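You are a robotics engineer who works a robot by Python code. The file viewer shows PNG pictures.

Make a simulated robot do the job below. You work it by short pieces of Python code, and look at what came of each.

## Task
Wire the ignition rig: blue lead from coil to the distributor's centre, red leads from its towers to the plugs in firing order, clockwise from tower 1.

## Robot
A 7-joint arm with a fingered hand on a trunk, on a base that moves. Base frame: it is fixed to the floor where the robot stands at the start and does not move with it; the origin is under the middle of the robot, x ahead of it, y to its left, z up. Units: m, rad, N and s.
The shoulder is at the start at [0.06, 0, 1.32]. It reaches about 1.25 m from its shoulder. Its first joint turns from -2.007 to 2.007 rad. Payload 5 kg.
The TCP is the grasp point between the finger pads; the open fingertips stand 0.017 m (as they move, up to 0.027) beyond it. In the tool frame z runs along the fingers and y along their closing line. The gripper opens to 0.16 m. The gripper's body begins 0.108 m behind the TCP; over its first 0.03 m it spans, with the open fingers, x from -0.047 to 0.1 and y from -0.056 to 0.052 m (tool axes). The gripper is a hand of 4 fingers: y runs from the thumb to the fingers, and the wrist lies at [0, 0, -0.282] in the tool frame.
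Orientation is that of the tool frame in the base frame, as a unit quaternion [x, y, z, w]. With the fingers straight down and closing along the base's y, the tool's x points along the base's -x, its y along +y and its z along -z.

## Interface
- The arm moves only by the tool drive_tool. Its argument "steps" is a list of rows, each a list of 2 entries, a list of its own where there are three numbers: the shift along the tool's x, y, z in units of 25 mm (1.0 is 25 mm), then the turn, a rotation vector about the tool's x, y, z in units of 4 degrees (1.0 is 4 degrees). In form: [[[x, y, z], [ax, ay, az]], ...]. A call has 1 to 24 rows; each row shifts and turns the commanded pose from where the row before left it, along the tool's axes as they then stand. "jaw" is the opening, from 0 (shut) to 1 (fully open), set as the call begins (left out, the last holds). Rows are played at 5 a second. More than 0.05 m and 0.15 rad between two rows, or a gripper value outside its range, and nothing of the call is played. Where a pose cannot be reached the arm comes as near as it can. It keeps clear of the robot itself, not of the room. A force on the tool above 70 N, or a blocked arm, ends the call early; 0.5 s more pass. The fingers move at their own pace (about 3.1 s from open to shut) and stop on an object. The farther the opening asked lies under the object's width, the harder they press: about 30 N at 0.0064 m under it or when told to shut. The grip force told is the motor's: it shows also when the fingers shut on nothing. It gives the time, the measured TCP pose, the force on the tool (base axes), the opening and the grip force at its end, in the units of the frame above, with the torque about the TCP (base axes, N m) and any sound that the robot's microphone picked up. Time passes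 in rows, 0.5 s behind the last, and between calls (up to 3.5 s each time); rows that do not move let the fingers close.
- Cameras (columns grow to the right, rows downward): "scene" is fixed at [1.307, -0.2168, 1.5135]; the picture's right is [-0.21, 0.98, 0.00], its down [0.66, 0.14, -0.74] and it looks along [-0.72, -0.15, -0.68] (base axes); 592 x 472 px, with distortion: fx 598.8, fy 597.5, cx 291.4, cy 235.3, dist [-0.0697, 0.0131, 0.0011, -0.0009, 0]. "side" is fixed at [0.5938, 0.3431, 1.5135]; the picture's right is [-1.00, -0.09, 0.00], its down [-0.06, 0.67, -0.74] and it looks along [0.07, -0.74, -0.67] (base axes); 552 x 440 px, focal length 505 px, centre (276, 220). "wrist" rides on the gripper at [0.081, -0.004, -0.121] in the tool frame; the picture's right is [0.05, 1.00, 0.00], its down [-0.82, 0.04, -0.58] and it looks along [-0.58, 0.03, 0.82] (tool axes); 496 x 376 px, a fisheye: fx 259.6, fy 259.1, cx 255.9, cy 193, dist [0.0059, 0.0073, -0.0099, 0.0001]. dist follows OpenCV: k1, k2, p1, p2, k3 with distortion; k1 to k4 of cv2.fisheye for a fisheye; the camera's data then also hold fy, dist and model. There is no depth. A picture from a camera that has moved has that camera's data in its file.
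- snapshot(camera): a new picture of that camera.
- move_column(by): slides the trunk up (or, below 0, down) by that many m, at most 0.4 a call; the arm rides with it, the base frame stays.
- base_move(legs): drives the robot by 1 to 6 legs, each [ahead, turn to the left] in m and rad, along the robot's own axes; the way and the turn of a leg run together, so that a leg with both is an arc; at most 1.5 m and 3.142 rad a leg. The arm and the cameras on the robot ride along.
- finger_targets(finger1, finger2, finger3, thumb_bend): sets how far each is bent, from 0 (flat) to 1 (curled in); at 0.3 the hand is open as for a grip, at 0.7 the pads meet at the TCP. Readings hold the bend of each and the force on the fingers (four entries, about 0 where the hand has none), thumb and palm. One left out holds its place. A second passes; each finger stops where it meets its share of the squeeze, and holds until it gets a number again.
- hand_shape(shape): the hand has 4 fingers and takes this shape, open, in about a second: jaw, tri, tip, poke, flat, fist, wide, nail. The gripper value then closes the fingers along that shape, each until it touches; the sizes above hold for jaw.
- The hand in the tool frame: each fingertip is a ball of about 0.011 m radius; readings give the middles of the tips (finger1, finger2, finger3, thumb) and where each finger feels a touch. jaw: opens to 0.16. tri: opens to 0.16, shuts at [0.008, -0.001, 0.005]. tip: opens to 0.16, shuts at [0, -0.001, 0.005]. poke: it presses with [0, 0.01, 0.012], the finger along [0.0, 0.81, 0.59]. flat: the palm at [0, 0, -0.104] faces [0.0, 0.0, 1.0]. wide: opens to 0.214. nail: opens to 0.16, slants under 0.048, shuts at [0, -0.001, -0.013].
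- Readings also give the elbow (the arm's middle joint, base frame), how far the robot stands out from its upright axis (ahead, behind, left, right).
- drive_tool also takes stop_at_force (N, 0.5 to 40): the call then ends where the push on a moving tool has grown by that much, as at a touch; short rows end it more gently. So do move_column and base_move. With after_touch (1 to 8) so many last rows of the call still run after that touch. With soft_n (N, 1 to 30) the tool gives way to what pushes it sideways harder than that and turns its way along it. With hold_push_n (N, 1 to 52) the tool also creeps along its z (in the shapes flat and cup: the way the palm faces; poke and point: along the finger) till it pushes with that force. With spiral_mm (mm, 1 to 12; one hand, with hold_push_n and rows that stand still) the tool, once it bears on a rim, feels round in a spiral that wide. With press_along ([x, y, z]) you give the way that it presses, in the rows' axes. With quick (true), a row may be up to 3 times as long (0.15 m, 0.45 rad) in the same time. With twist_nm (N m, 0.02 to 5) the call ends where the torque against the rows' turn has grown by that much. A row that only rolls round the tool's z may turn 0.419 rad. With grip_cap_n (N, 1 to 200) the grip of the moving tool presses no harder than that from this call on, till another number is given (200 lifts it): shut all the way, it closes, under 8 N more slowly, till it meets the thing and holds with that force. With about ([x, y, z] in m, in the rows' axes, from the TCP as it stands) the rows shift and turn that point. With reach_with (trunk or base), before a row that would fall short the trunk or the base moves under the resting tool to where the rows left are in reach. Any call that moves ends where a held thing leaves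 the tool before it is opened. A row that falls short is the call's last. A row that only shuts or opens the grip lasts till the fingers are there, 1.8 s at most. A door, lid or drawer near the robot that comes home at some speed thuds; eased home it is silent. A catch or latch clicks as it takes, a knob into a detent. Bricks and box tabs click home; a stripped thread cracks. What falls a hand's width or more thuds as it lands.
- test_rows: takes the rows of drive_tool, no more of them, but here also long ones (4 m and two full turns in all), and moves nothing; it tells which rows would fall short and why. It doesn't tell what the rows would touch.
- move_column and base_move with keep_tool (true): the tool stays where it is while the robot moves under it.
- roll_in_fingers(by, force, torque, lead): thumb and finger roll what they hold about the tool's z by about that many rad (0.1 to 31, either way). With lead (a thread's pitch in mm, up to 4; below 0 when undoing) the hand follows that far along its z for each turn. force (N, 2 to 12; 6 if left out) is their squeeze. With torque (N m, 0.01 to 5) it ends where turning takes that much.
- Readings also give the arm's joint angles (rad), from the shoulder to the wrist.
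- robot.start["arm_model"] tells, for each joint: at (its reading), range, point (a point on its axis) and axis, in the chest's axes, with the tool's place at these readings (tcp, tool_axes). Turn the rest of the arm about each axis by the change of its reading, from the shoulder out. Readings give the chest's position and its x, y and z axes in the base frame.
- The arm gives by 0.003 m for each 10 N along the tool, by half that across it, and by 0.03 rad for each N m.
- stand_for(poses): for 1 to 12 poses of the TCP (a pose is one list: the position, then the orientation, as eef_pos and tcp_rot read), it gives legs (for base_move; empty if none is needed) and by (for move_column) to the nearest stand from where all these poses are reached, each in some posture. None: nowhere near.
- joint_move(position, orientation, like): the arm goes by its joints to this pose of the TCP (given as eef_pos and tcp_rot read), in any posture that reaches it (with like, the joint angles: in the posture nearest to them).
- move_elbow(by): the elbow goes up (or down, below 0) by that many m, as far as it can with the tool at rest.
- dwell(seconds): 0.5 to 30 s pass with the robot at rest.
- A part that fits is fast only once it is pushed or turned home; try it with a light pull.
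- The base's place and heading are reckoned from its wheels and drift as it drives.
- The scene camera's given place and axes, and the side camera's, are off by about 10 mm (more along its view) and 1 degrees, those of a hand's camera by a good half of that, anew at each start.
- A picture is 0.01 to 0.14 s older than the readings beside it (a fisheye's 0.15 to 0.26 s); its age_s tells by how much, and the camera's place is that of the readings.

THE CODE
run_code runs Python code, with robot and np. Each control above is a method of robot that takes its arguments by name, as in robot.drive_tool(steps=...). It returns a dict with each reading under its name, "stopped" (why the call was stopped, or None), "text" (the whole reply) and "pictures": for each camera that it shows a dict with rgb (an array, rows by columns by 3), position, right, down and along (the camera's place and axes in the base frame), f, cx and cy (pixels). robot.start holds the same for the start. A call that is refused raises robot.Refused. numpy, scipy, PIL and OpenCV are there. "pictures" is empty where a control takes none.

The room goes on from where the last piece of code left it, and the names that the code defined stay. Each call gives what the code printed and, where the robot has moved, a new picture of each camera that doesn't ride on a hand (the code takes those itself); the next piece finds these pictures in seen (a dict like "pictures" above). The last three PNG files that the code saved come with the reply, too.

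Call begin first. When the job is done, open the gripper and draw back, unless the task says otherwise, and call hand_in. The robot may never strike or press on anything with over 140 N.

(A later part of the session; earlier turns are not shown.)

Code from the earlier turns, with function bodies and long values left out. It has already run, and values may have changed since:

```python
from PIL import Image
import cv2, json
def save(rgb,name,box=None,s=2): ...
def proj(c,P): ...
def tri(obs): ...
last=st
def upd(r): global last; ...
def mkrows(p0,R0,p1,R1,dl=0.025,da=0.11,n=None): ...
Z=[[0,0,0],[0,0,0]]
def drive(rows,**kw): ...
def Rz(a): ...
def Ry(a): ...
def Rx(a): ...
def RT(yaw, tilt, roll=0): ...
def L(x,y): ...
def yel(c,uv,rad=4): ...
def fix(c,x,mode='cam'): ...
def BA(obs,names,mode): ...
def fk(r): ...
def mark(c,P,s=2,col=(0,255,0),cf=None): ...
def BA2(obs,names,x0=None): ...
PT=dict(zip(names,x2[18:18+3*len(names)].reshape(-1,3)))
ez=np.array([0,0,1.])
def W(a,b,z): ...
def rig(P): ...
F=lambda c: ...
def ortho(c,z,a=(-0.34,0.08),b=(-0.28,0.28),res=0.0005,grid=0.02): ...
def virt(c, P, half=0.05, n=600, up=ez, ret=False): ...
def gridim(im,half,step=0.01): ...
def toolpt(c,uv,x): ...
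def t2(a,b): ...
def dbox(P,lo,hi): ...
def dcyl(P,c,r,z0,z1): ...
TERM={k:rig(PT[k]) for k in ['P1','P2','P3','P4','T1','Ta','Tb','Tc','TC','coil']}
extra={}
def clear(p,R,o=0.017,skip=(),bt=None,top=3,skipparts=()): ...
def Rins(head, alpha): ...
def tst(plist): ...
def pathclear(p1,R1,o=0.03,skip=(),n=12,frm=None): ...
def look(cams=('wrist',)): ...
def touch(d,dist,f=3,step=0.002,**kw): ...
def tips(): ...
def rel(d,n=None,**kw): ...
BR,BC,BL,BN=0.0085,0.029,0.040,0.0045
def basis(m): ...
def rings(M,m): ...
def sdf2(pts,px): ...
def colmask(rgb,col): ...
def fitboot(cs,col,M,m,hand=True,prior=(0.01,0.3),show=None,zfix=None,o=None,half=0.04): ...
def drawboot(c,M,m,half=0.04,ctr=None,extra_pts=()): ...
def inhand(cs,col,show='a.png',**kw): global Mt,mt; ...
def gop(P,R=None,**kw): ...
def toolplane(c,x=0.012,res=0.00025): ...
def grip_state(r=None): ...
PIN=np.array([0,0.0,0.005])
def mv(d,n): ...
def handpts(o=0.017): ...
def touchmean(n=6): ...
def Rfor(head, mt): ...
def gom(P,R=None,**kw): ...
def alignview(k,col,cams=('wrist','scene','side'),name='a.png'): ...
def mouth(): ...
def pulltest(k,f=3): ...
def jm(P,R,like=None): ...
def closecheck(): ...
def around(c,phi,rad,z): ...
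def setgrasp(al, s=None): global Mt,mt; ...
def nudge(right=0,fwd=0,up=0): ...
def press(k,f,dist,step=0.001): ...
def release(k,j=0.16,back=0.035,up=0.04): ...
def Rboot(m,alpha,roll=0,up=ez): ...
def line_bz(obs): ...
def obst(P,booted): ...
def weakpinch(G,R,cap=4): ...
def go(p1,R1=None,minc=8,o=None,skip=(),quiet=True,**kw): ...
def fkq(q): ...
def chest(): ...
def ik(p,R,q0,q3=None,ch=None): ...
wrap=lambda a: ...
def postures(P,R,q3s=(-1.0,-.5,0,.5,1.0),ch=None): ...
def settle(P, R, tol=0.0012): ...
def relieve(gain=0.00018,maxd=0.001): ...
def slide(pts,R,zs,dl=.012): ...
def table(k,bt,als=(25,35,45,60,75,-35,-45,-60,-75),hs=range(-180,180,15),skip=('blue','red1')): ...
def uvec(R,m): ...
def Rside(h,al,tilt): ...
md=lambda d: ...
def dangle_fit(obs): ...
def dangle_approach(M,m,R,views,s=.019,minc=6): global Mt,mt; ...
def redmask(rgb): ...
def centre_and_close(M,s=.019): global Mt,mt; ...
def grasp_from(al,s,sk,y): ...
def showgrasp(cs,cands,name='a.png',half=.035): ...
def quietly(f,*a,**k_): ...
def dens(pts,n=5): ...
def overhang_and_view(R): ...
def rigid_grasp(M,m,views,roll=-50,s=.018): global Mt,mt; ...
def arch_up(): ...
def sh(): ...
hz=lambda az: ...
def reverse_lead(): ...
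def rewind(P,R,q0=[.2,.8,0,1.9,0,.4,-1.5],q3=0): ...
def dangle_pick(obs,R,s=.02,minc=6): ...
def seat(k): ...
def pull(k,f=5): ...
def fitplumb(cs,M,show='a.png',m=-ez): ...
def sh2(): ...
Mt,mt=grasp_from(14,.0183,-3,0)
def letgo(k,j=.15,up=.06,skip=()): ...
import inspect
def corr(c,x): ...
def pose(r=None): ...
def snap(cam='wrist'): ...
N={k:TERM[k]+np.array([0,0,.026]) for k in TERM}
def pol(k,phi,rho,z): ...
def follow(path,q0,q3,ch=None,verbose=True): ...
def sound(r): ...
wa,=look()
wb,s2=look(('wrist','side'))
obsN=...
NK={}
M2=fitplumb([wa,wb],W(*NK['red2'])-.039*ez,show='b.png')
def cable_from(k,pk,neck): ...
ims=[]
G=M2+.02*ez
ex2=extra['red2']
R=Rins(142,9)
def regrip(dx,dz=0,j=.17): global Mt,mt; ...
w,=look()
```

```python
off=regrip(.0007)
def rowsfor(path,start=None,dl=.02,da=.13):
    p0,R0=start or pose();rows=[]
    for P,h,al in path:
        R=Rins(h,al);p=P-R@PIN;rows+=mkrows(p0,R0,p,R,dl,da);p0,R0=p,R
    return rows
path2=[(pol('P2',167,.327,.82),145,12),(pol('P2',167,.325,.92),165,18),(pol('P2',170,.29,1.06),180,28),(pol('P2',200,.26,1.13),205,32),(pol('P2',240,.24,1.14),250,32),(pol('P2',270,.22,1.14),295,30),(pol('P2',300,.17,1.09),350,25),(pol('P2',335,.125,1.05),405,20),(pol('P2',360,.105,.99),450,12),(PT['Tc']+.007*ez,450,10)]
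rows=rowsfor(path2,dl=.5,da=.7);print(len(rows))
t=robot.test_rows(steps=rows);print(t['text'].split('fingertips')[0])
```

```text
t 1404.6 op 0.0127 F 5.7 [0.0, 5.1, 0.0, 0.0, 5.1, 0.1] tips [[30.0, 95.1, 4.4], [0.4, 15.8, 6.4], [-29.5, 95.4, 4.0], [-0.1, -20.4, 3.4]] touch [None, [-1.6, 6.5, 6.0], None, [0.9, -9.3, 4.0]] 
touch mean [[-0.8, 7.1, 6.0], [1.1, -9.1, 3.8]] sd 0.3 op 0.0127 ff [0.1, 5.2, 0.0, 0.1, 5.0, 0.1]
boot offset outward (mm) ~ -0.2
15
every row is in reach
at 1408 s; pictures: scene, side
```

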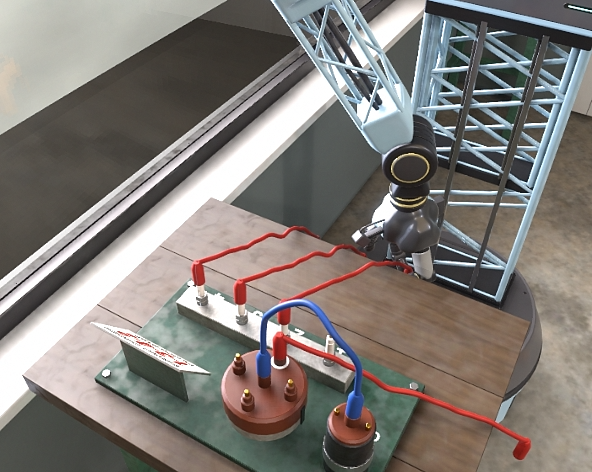

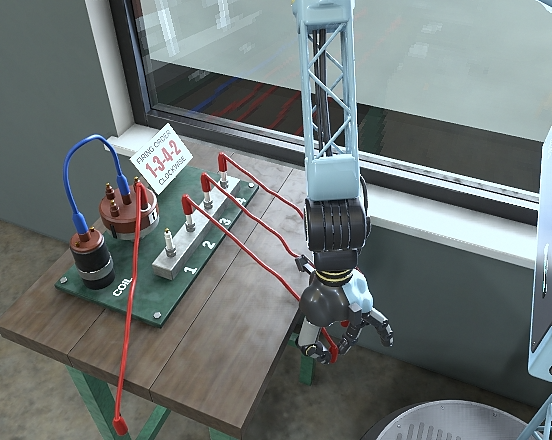

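```python
w,=look()
showgrasp([w],[(9,.018,0,-.001),(9,.020,0,-.001),(9,.022,0,-.001)])
save(w['rgb'],'b.png')
print([upd(robot.dwell(seconds=.5))['opening'] for i in range(4)])
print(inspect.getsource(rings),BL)
```

```text
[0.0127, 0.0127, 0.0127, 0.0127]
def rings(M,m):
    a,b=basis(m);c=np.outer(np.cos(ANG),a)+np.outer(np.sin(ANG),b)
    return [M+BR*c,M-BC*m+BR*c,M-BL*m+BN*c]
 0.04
at 1410 s; pictures: scene, side, a.png, b.png
```

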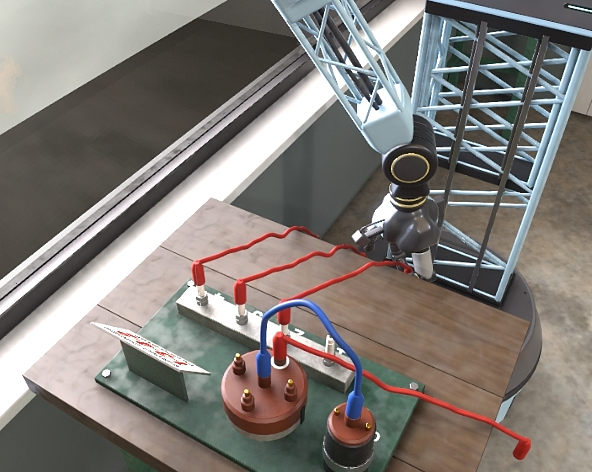

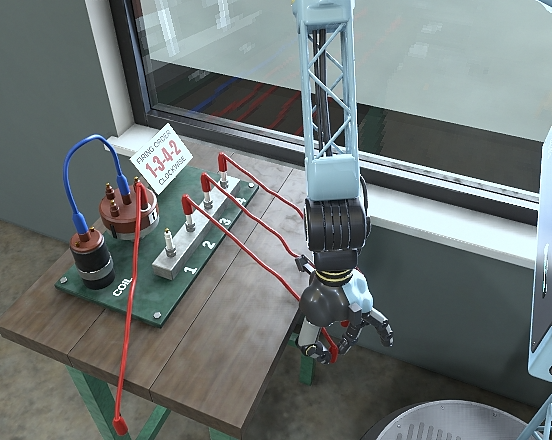

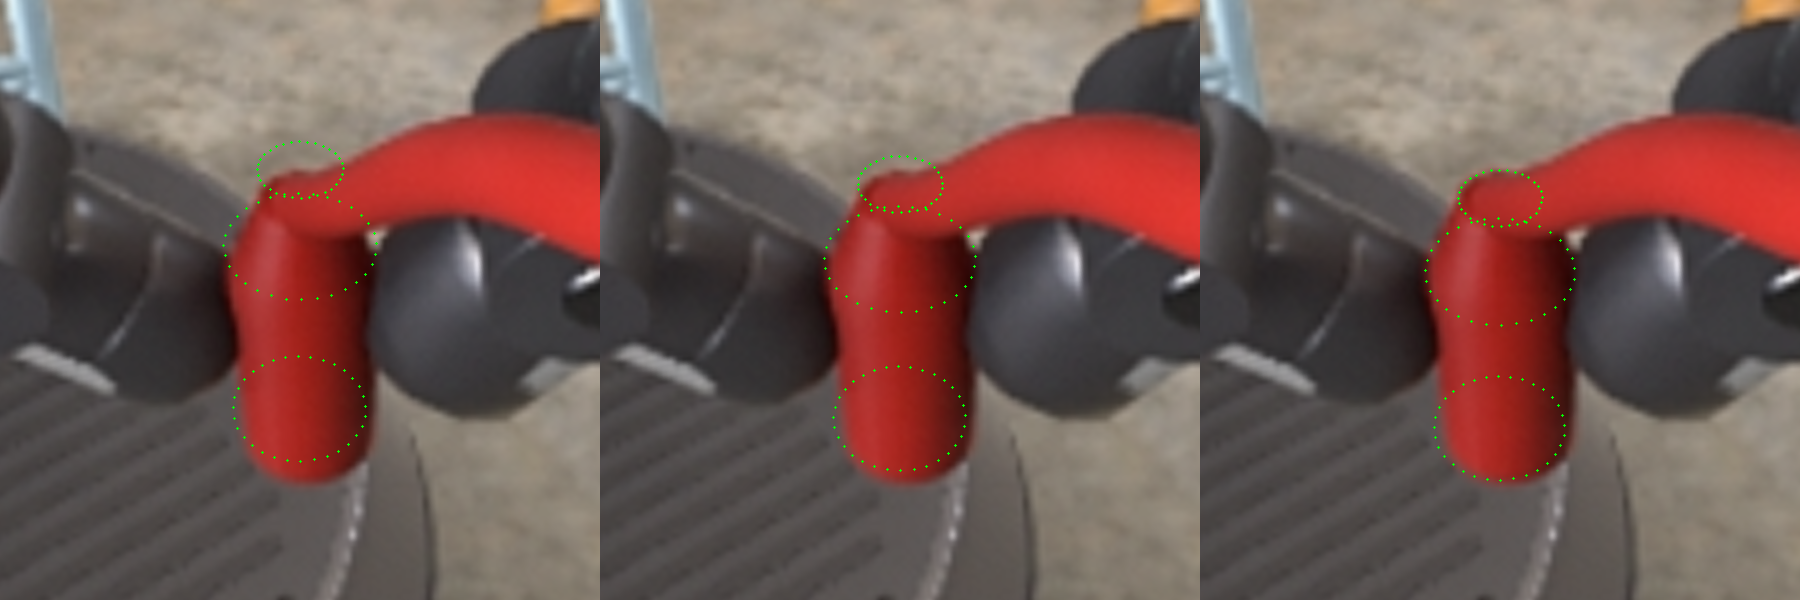

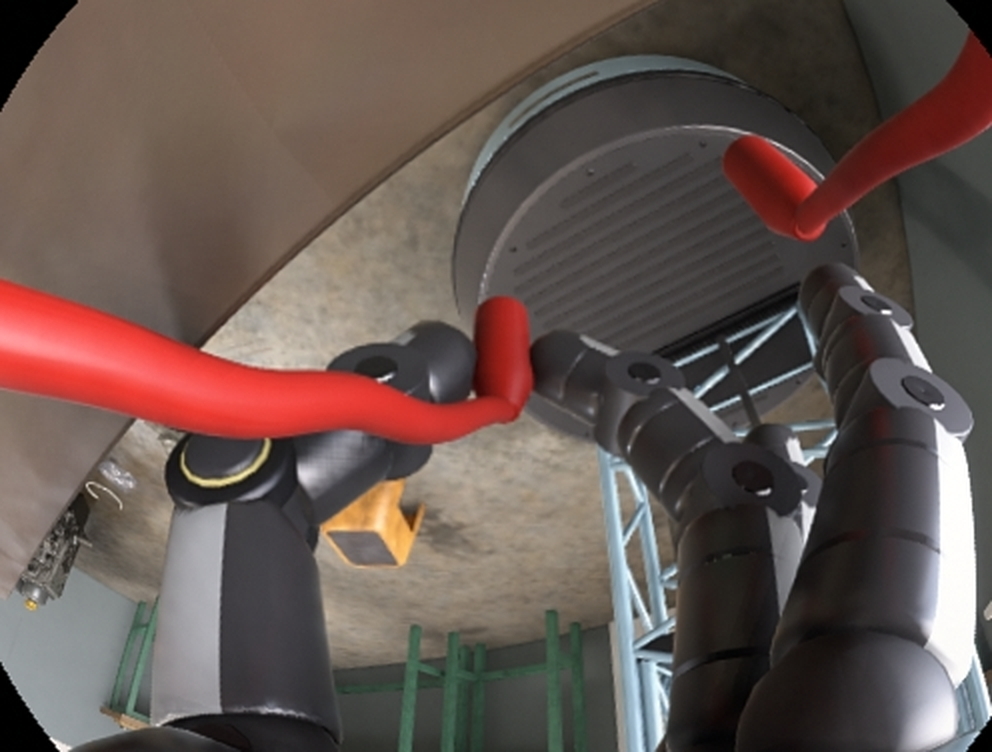

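```python
drive([Z]*3,jaw=0,grip_cap_n=25);grip_state()
def carry(path,skip=(),minc=5,**kw):
    for P,h,al in path:
        gop(P,Rins(h,al),skip=skip,minc=minc,dl=.02,da=.12,**kw)
        print('    op',last['opening'],last['finger forces'],last.get('touch'))
        if last['opening']<.008: raise Exception('lost')
def views(name='a.png'):
    cs=look(('wrist','scene','side'));save(cs[0]['rgb'],name);return cs
carry(path2[:3],skip=('red2',))
cs=views()
```

```text
t 1411.1 op 0.0124 F 24.5 [0.1, 21.9, 0.0, 0.1, 21.8, 0.0] tips [[30.0, 95.1, 4.4], [0.4, 15.0, 5.8], [-30.3, 95.9, 3.4], [-0.3, -17.7, 3.7]] touch [None, [-1.3, 6.9, 6.1], None, [0.9, -8.3, 3.7]] 
at [-0.4221  0.0389  0.8196] err 1.7mm 0.6deg clr (15.7, 't', 'table') F [0.1, 0.0, -0.6] q [0.358, 1.031, 0.279, 2.407, 1.042, -0.169, 0.977] elb [-0.31 -0.12  1.54]  
    op 0.0124 [0.0, 21.9, 0.0, 0.1, 21.8, 0.0] [None, [-0.0011, 0.0073, 0.0061], None, [0.001, -0.0095, 0.0036]]
at [-0.4221  0.0383  0.9196] err 0.5mm 0.3deg clr (49.2, 't', 'table') F [0.3, 0.9, -1.5] q [-0.25, 0.785, -0.29, 2.419, 0.819, 0.389, 1.014] elb [-0.36  0.11  1.64]  
    op 0.0124 [0.0, 21.7, 0.0, 0.0, 21.8, 0.0] [None, [-0.0008, 0.008, 0.0057], None, [0.0017, -0.0094, 0.0035]]
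at [-0.3909  0.0167  1.0585] err 1.8mm 0.5deg clr (110.1, 'i1', 'red3') F [0.0, 0.4, -1.4] q [-0.482, 0.606, -0.581, 2.272, 0.351, 0.887, 1.173] elb [-0.45  0.15  1.71]  
    op 0.0124 [0.0, 21.8, 0.1, 0.0, 21.8, 0.0] [None, [-0.0016, 0.0084, 0.0057], None, [0.0011, -0.0091, 0.004]]
at 1417 s; pictures: scene, side, a.png
```

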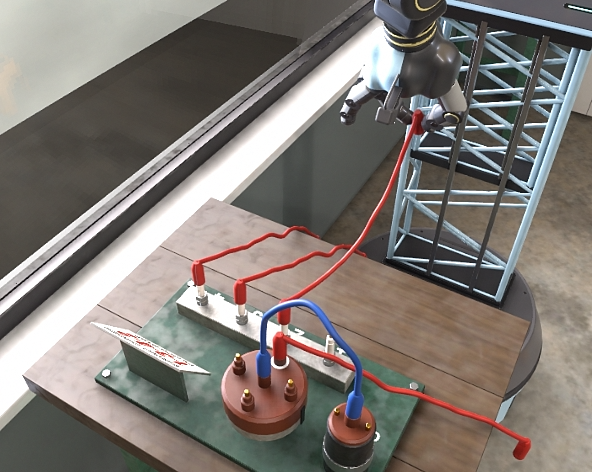

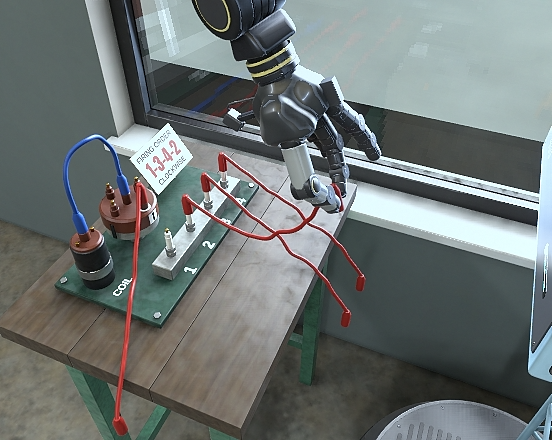

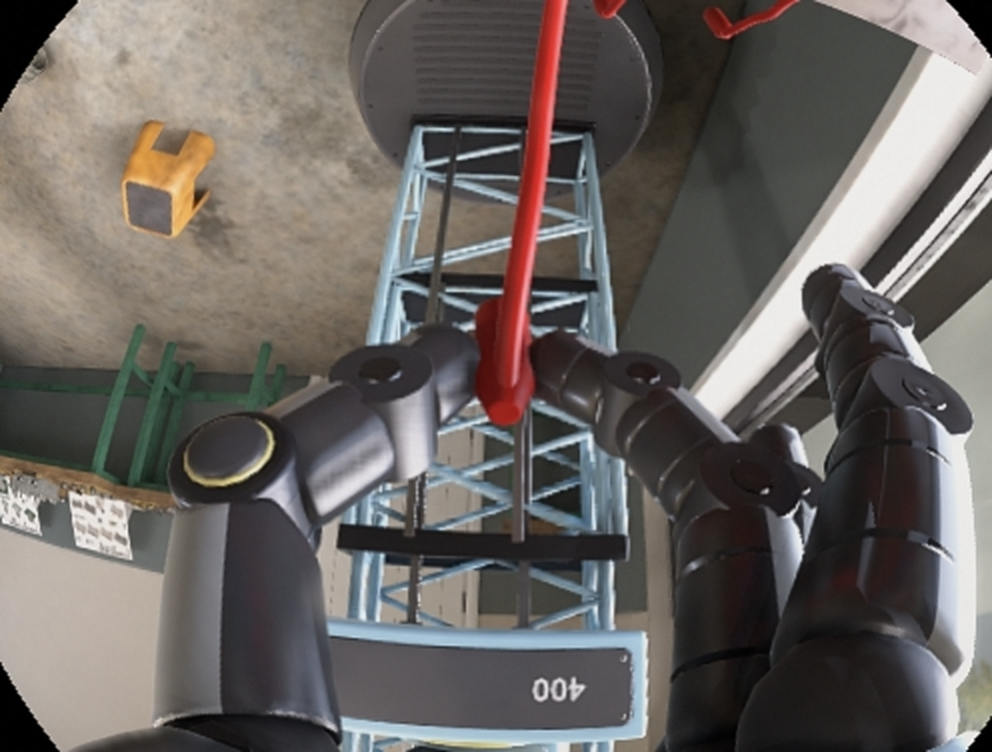

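```python
carry([(pol('P2',200,.265,1.12),205,30),(pol('P2',240,.24,1.15),250,32),(pol('P2',272,.21,1.15),300,30)],skip=('red2',))
cs=views()
```

```text
at [-0.3526 -0.1248  1.1221] err 2.6mm 0.2deg clr (212.1, 'i1', 'red3') F [-0.3, 0.4, 0.2] q [-0.382, 0.557, -0.668, 2.168, 0.0, 0.932, 0.859] elb [-0.46  0.11  1.73]  
    op 0.0124 [0.0, 21.7, 0.0, 0.1, 21.7, 0.1] [None, [-0.0001, 0.0079, 0.0066], None, [0.0009, -0.0091, 0.0046]]
at [-0.2263 -0.2436  1.1506] err 1.7mm 0.1deg clr (195.9, 'i1', 'P4') F [-0.4, -0.3, 0.4] q [-0.276, 0.576, -0.621, 2.021, -0.358, 0.714, 0.358] elb [-0.44  0.09  1.72]  
    op 0.0123 [0.1, 21.7, 0.0, 0.0, 21.8, 0.0] [None, [-0.0006, 0.0073, 0.0057], None, [0.0013, -0.0089, 0.0035]]
at [-0.0974 -0.2444  1.1497] err 0.5mm 0.2deg clr (174.4, 'i1', 'blue') F [0.7, 0.0, -0.7] q [-0.063, 0.527, -0.387, 2.002, -0.59, 0.319, -0.236] elb [-0.45  0.03  1.73]  
    op 0.0123 [0.0, 21.7, 0.1, 0.0, 21.8, 0.0] [None, [0.0006, 0.0072, 0.0059], None, [0.0003, -0.009, 0.0033]]
at 1424 s; pictures: scene, side, a.png
```

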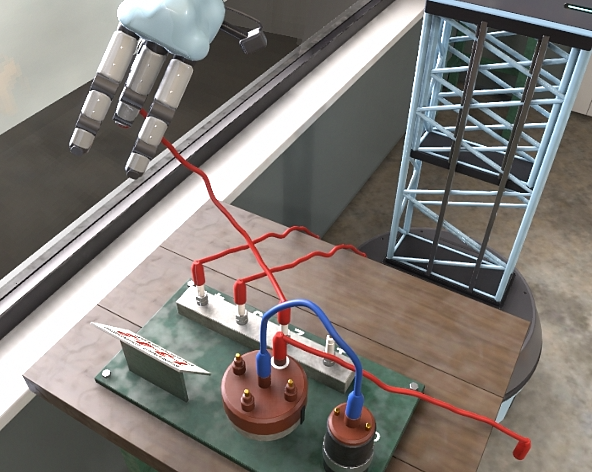

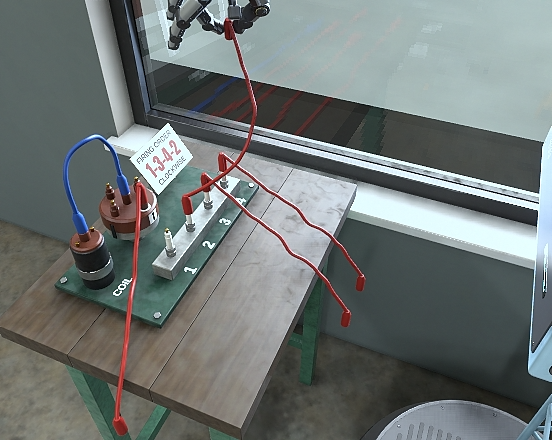

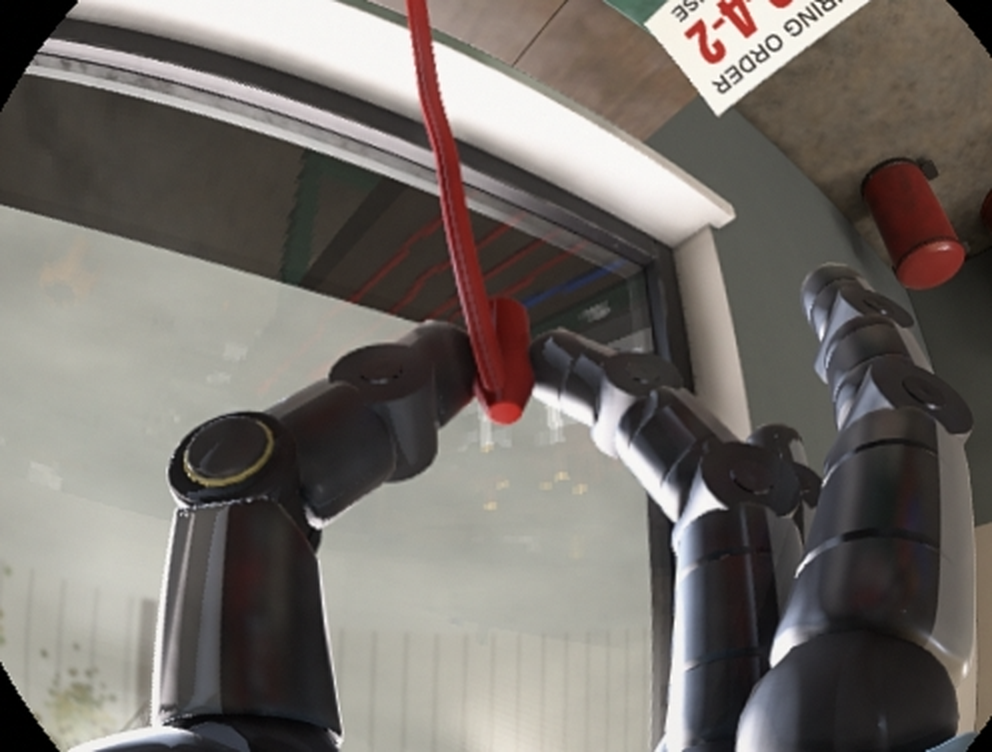

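```python
carry([(pol('P2',300,.175,1.11),355,25)],skip=('red2',))
cs=views()
```

```text
at [-0.0168 -0.1843  1.1095] err 2.1mm 0.1deg clr (87.3, 'i1', 'blue') F [0.0, 0.5, 0.0] q [0.695, 0.66, 0.485, 1.88, -0.658, 0.288, -1.246] elb [-0.47 -0.17  1.69]  
    op 0.0123 [0.0, 21.7, 0.1, 0.0, 21.8, 0.0] [None, [0.0, 0.0084, 0.0051], None, [0.0006, -0.0095, 0.0039]]
at 1427 s; pictures: scene, side, a.png
```

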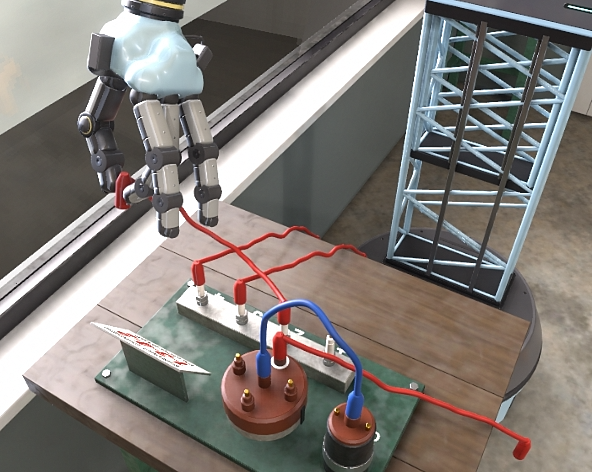

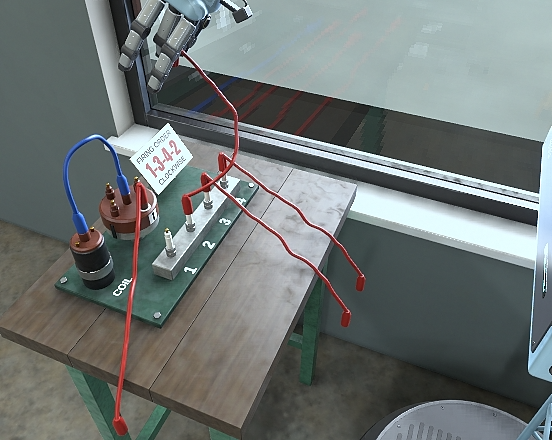

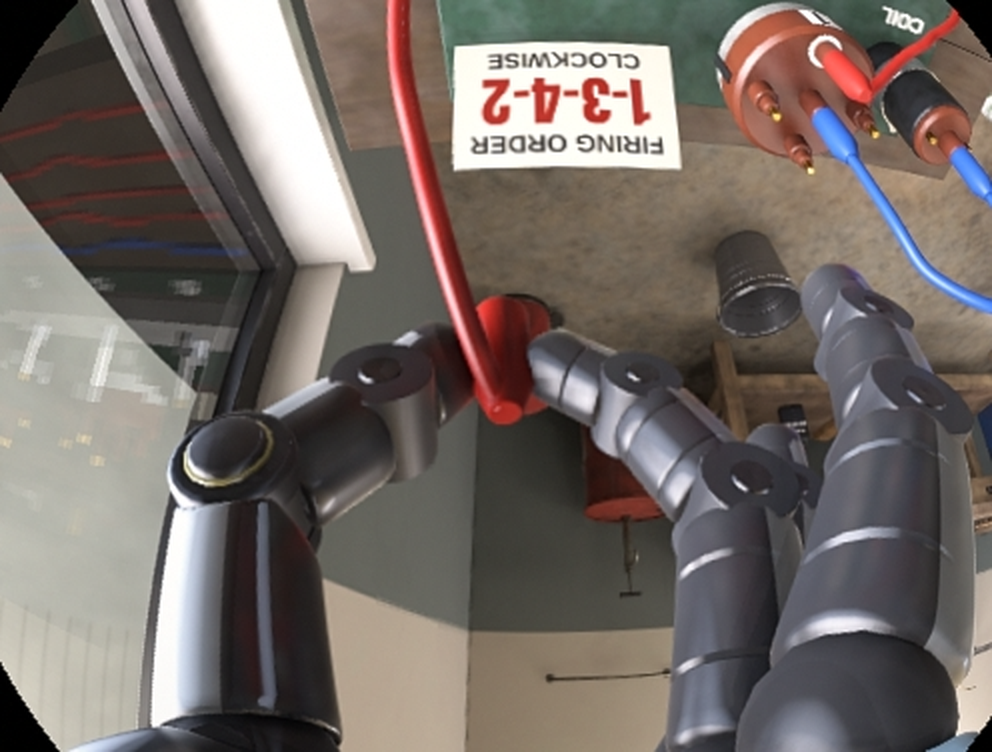

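```python
carry([(pol('P2',333,.128,1.07),415,20),(W(0,-.05,1.01),450,13)],skip=('red2',))
cs=views()
```

```text
at [ 0.0099 -0.092   1.0715] err 2.0mm 0.1deg clr (48.3, 'i3', 'blue') F [-0.1, 0.0, 0.4] q [0.915, 1.051, 1.005, 1.635, -0.747, 0.768, -2.278] elb [-0.44 -0.3   1.55]  
    op 0.0123 [0.1, 21.8, 0.0, 0.1, 21.8, 0.0] [None, [-0.0002, 0.0072, 0.005], None, [0.0012, -0.0098, 0.0043]]
at [-0.0002 -0.0505  1.009 ] err 1.1mm 0.2deg clr (35.8, 'ttip', 'blue') F [0.0, -0.8, -0.2] q [0.794, 1.185, 1.019, 1.529, -0.869, 0.984, -2.754] elb [-0.38 -0.29  1.49]  
    op 0.0123 [0.1, 21.6, 0.0, 0.0, 21.8, 0.0] [None, [-0.0002, 0.0081, 0.005], None, [0.0013, -0.0091, 0.0039]]
at 1432 s; pictures: scene, side, a.png
```

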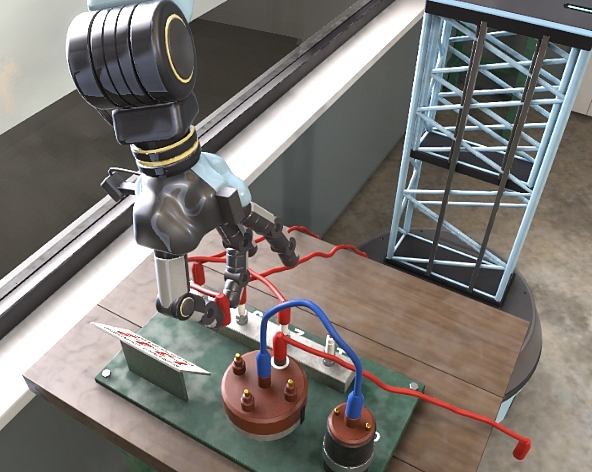

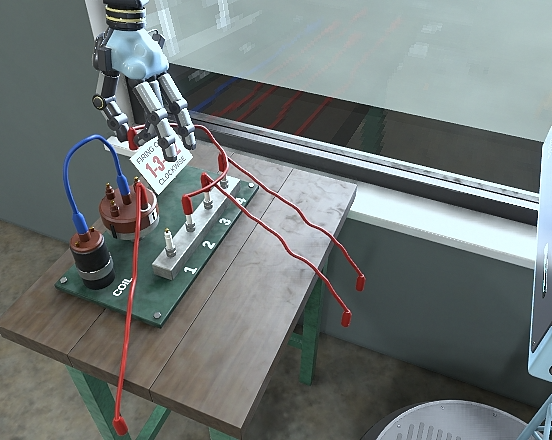

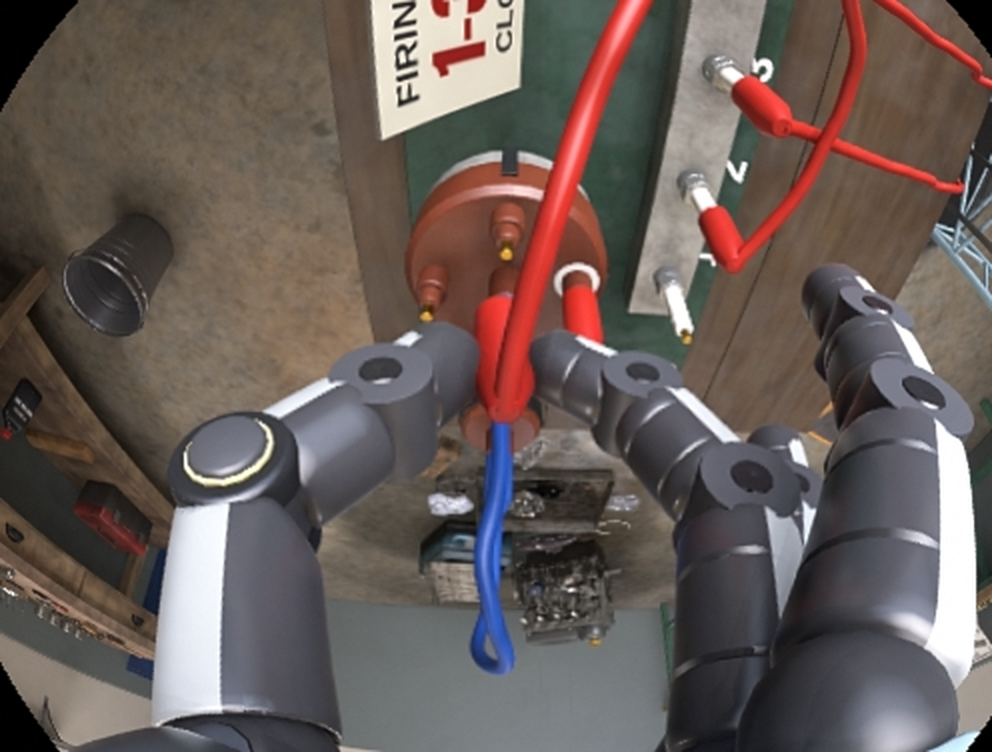

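```python
showgrasp(cs,[(5,.022,-2,-.001),(10,.022,-2,-.001),(15,.022,-2,-.001)])
```

```text
at 1432 s; pictures: a.png
```

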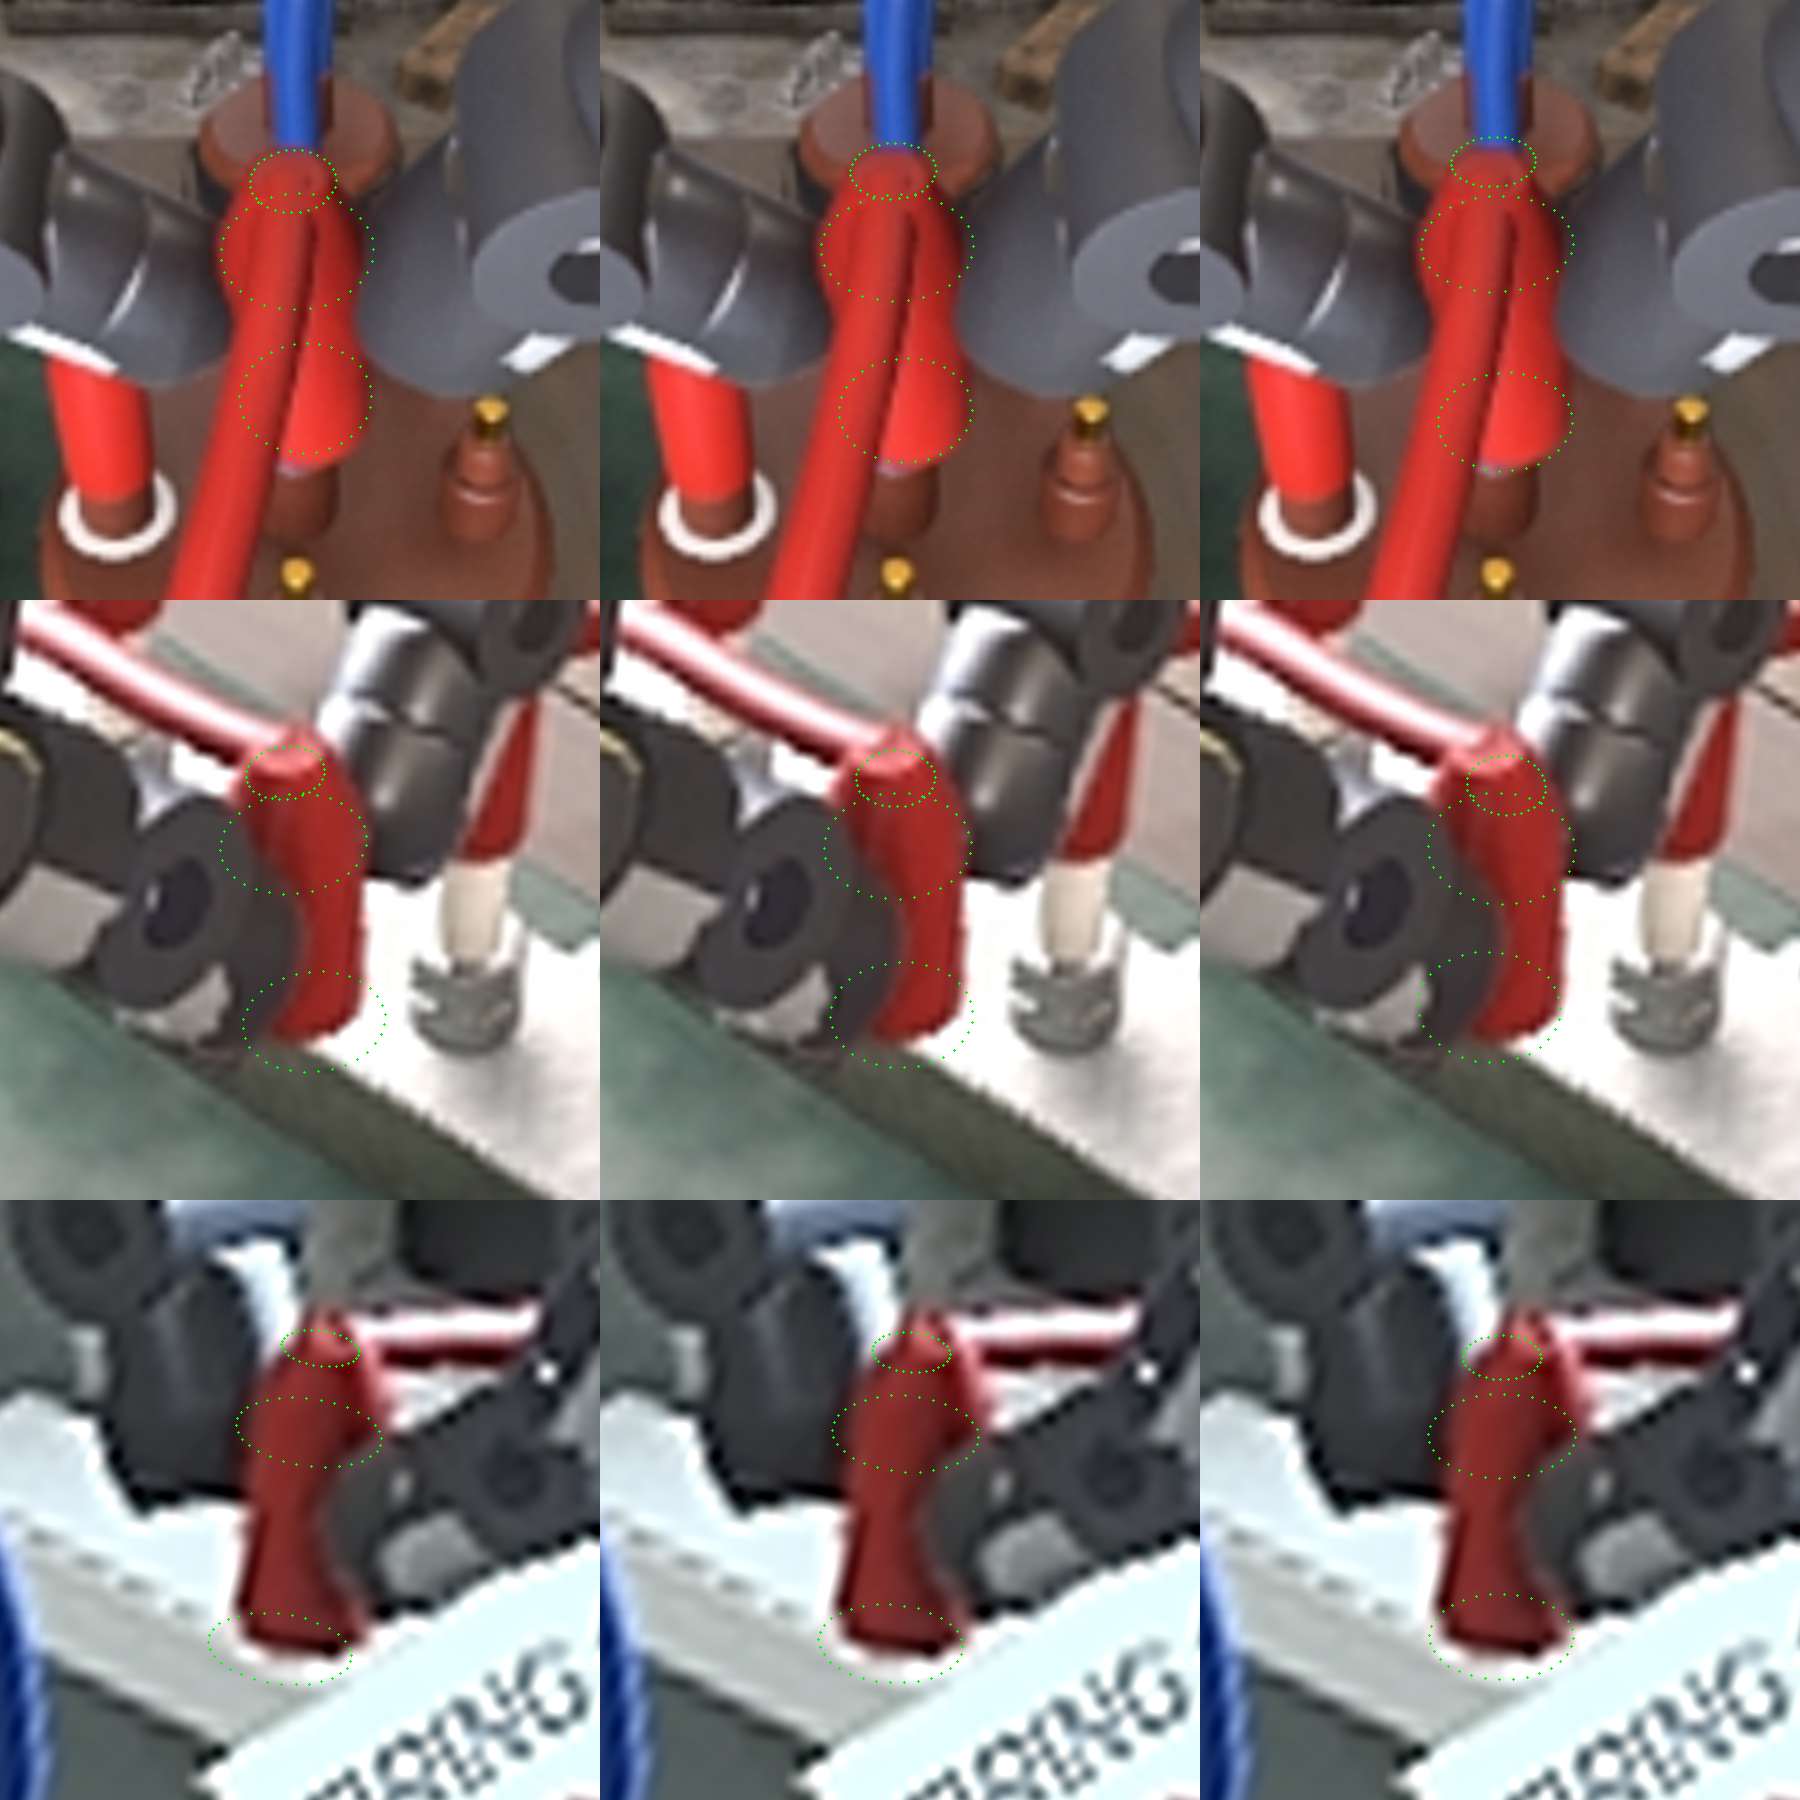

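```python
Mt,mt=grasp_from(10,.0208,-2,-.0008);Mt=Mt+[.0007,0,0]
Ri=Rfor(90,mt)
gom(PT['Tc']+.03*ez,Ri,skip=('red2',))
gom(PT['Tc']+.007*ez,Ri,skip=('Tc','red2'),dl=.006,stop_at_force=5,minc=3)
cs=alignview('Tc','red')
```

```text
at [-0.0008 -0.0365  0.9807] err 2.0mm 0.4deg clr (22.2, 'ttip', 'blue') F [0.9, -0.1, 0.1] q [0.733, 1.208, 0.981, 1.515, -0.915, 0.993, -2.702] elb [-0.36 -0.26  1.47]  
   mouth [ 0.0002 -0.0373  0.96  ]
at [-0.0017 -0.0342  0.9551] err 1.8mm 0.3deg clr (19.4, 'ttip', 'TC') F [0.2, -0.6, 0.6] q [0.721, 1.236, 0.956, 1.508, -0.93, 0.967, -2.698] elb [-0.35 -0.26  1.46]  
   mouth [-0.0009 -0.035   0.9344]
at 1435 s; pictures: scene, side, a.png
```

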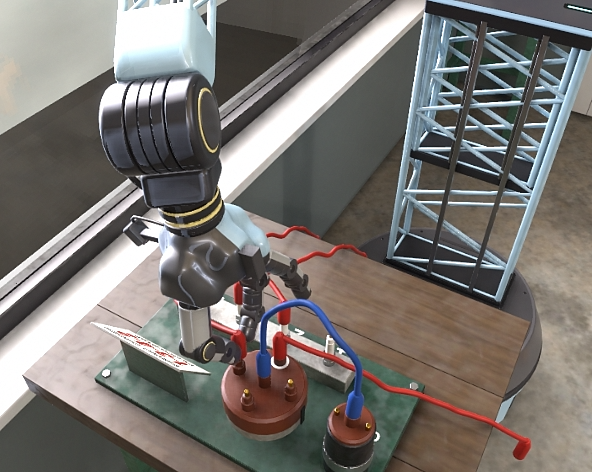

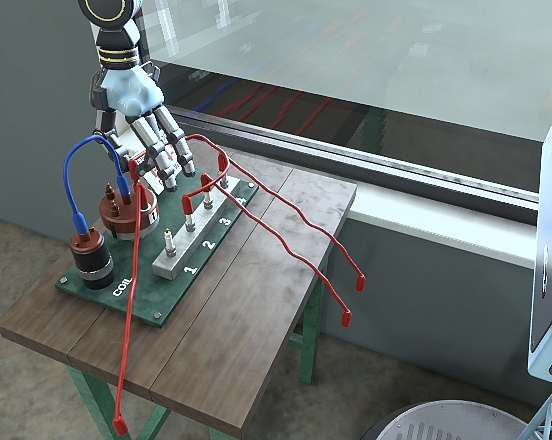

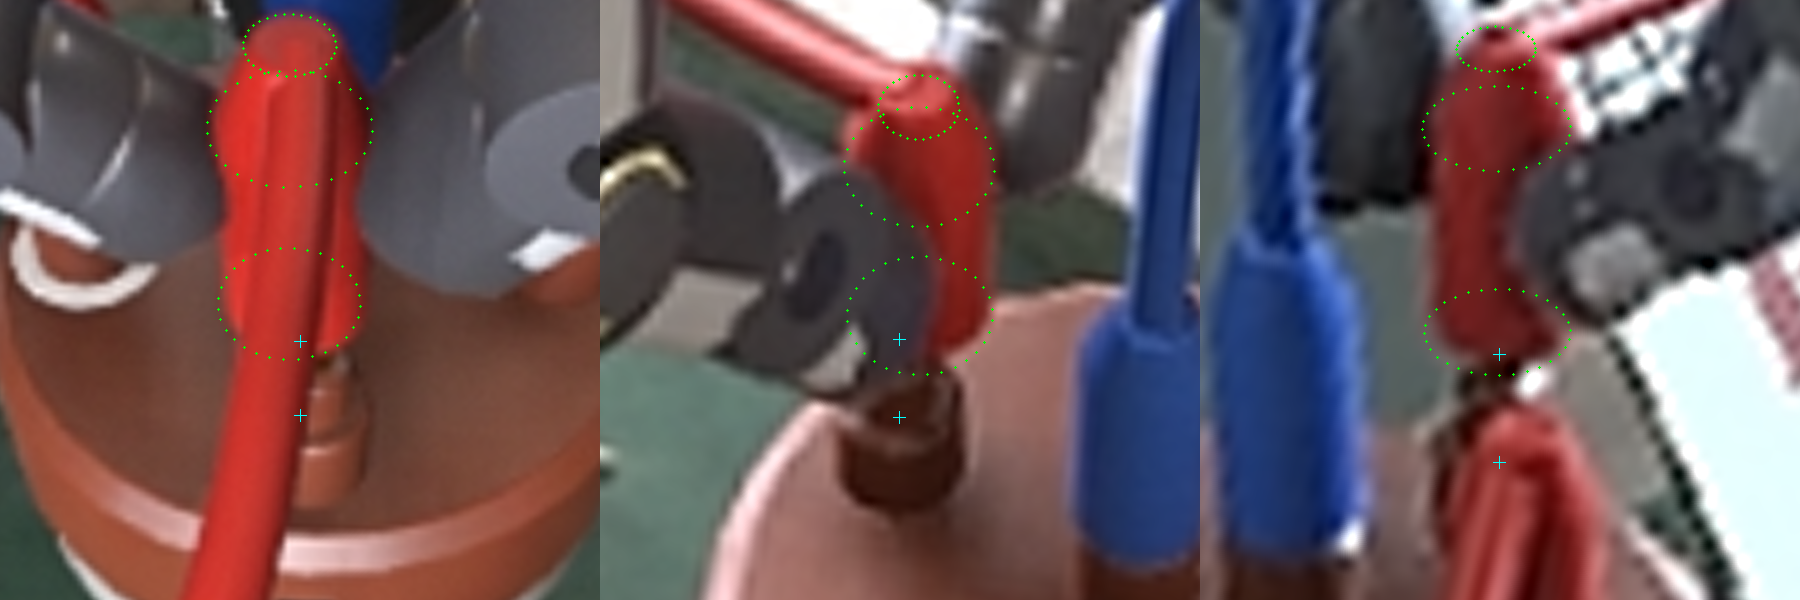

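```python
nudge(1.4,-1.6,-2)
cs=alignview('Tc','red');print(rig(mouth())-TERM['Tc'])
```

```text
[0.0009 0.0007 0.0044]
at 1436 s; pictures: scene, side, a.png
```

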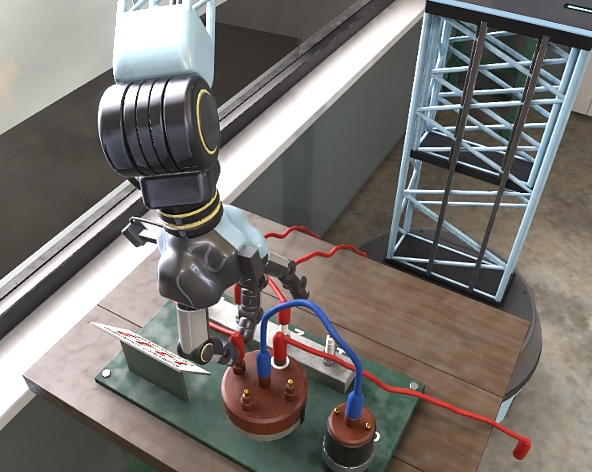

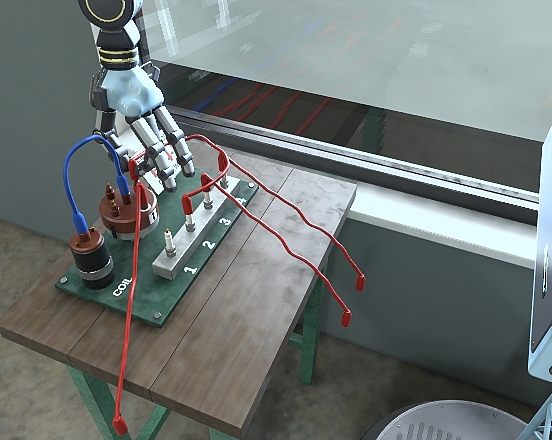

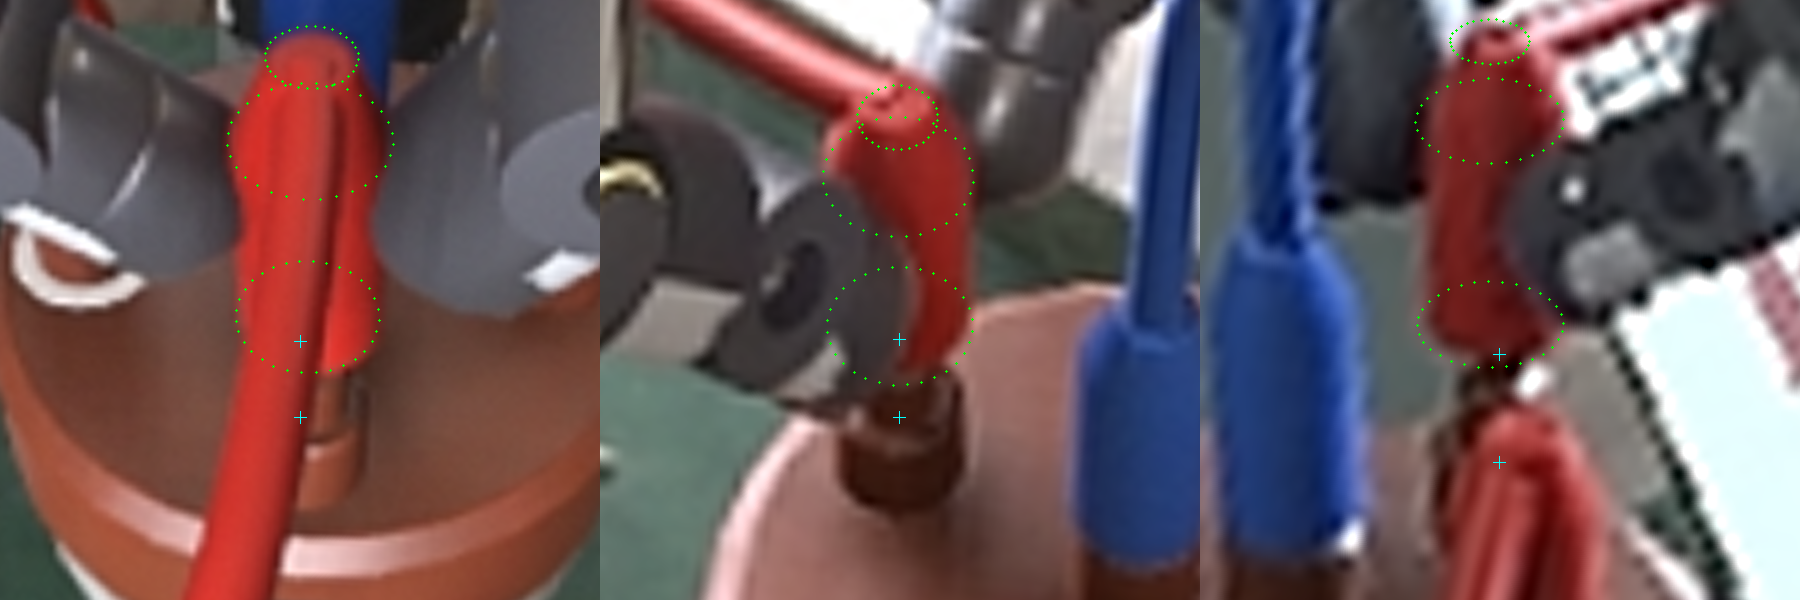

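```python
ok=seat('Tc');print(ok)
cs=alignview('Tc','red')
```

```text
press 4 mouth-PT [ 0.   0.7 -5.2] F [-0.7, 0.0, -1.0] T [0.0, -0.01, -0.01] ff [0.0, 22.9, 0.0, 0.1, 22.2, 0.1] HEARD None | stopped in row 13: the force on the tool
  side force [-0.9 -0.2 -1.4] shift [-0.16 -0.03  0.  ]
press 12 mouth-PT [  1.1  -0.2 -10.9] F [-0.9, 1.4, -0.3] T [0.0, 0.02, 0.01] ff [0.0, 24.5, 0.0, 0.0, 23.2, 0.0] HEARD None | stopped in row 17: the force on the tool
  side force [-1.4  0.2 -0.8] shift [-0.25  0.03  0.  ]
press 16 mouth-PT [ -0.4  -1.  -14.1] F [-0.1, -0.3, 2.9] T [-0.01, 0.03, 0.01] ff [0.0, 25.1, 0.0, 0.0, 24.9, 0.0] HEARD snap | stopped in row 19: the force on the tool
True
at 1450 s; pictures: scene, side, a.png
```

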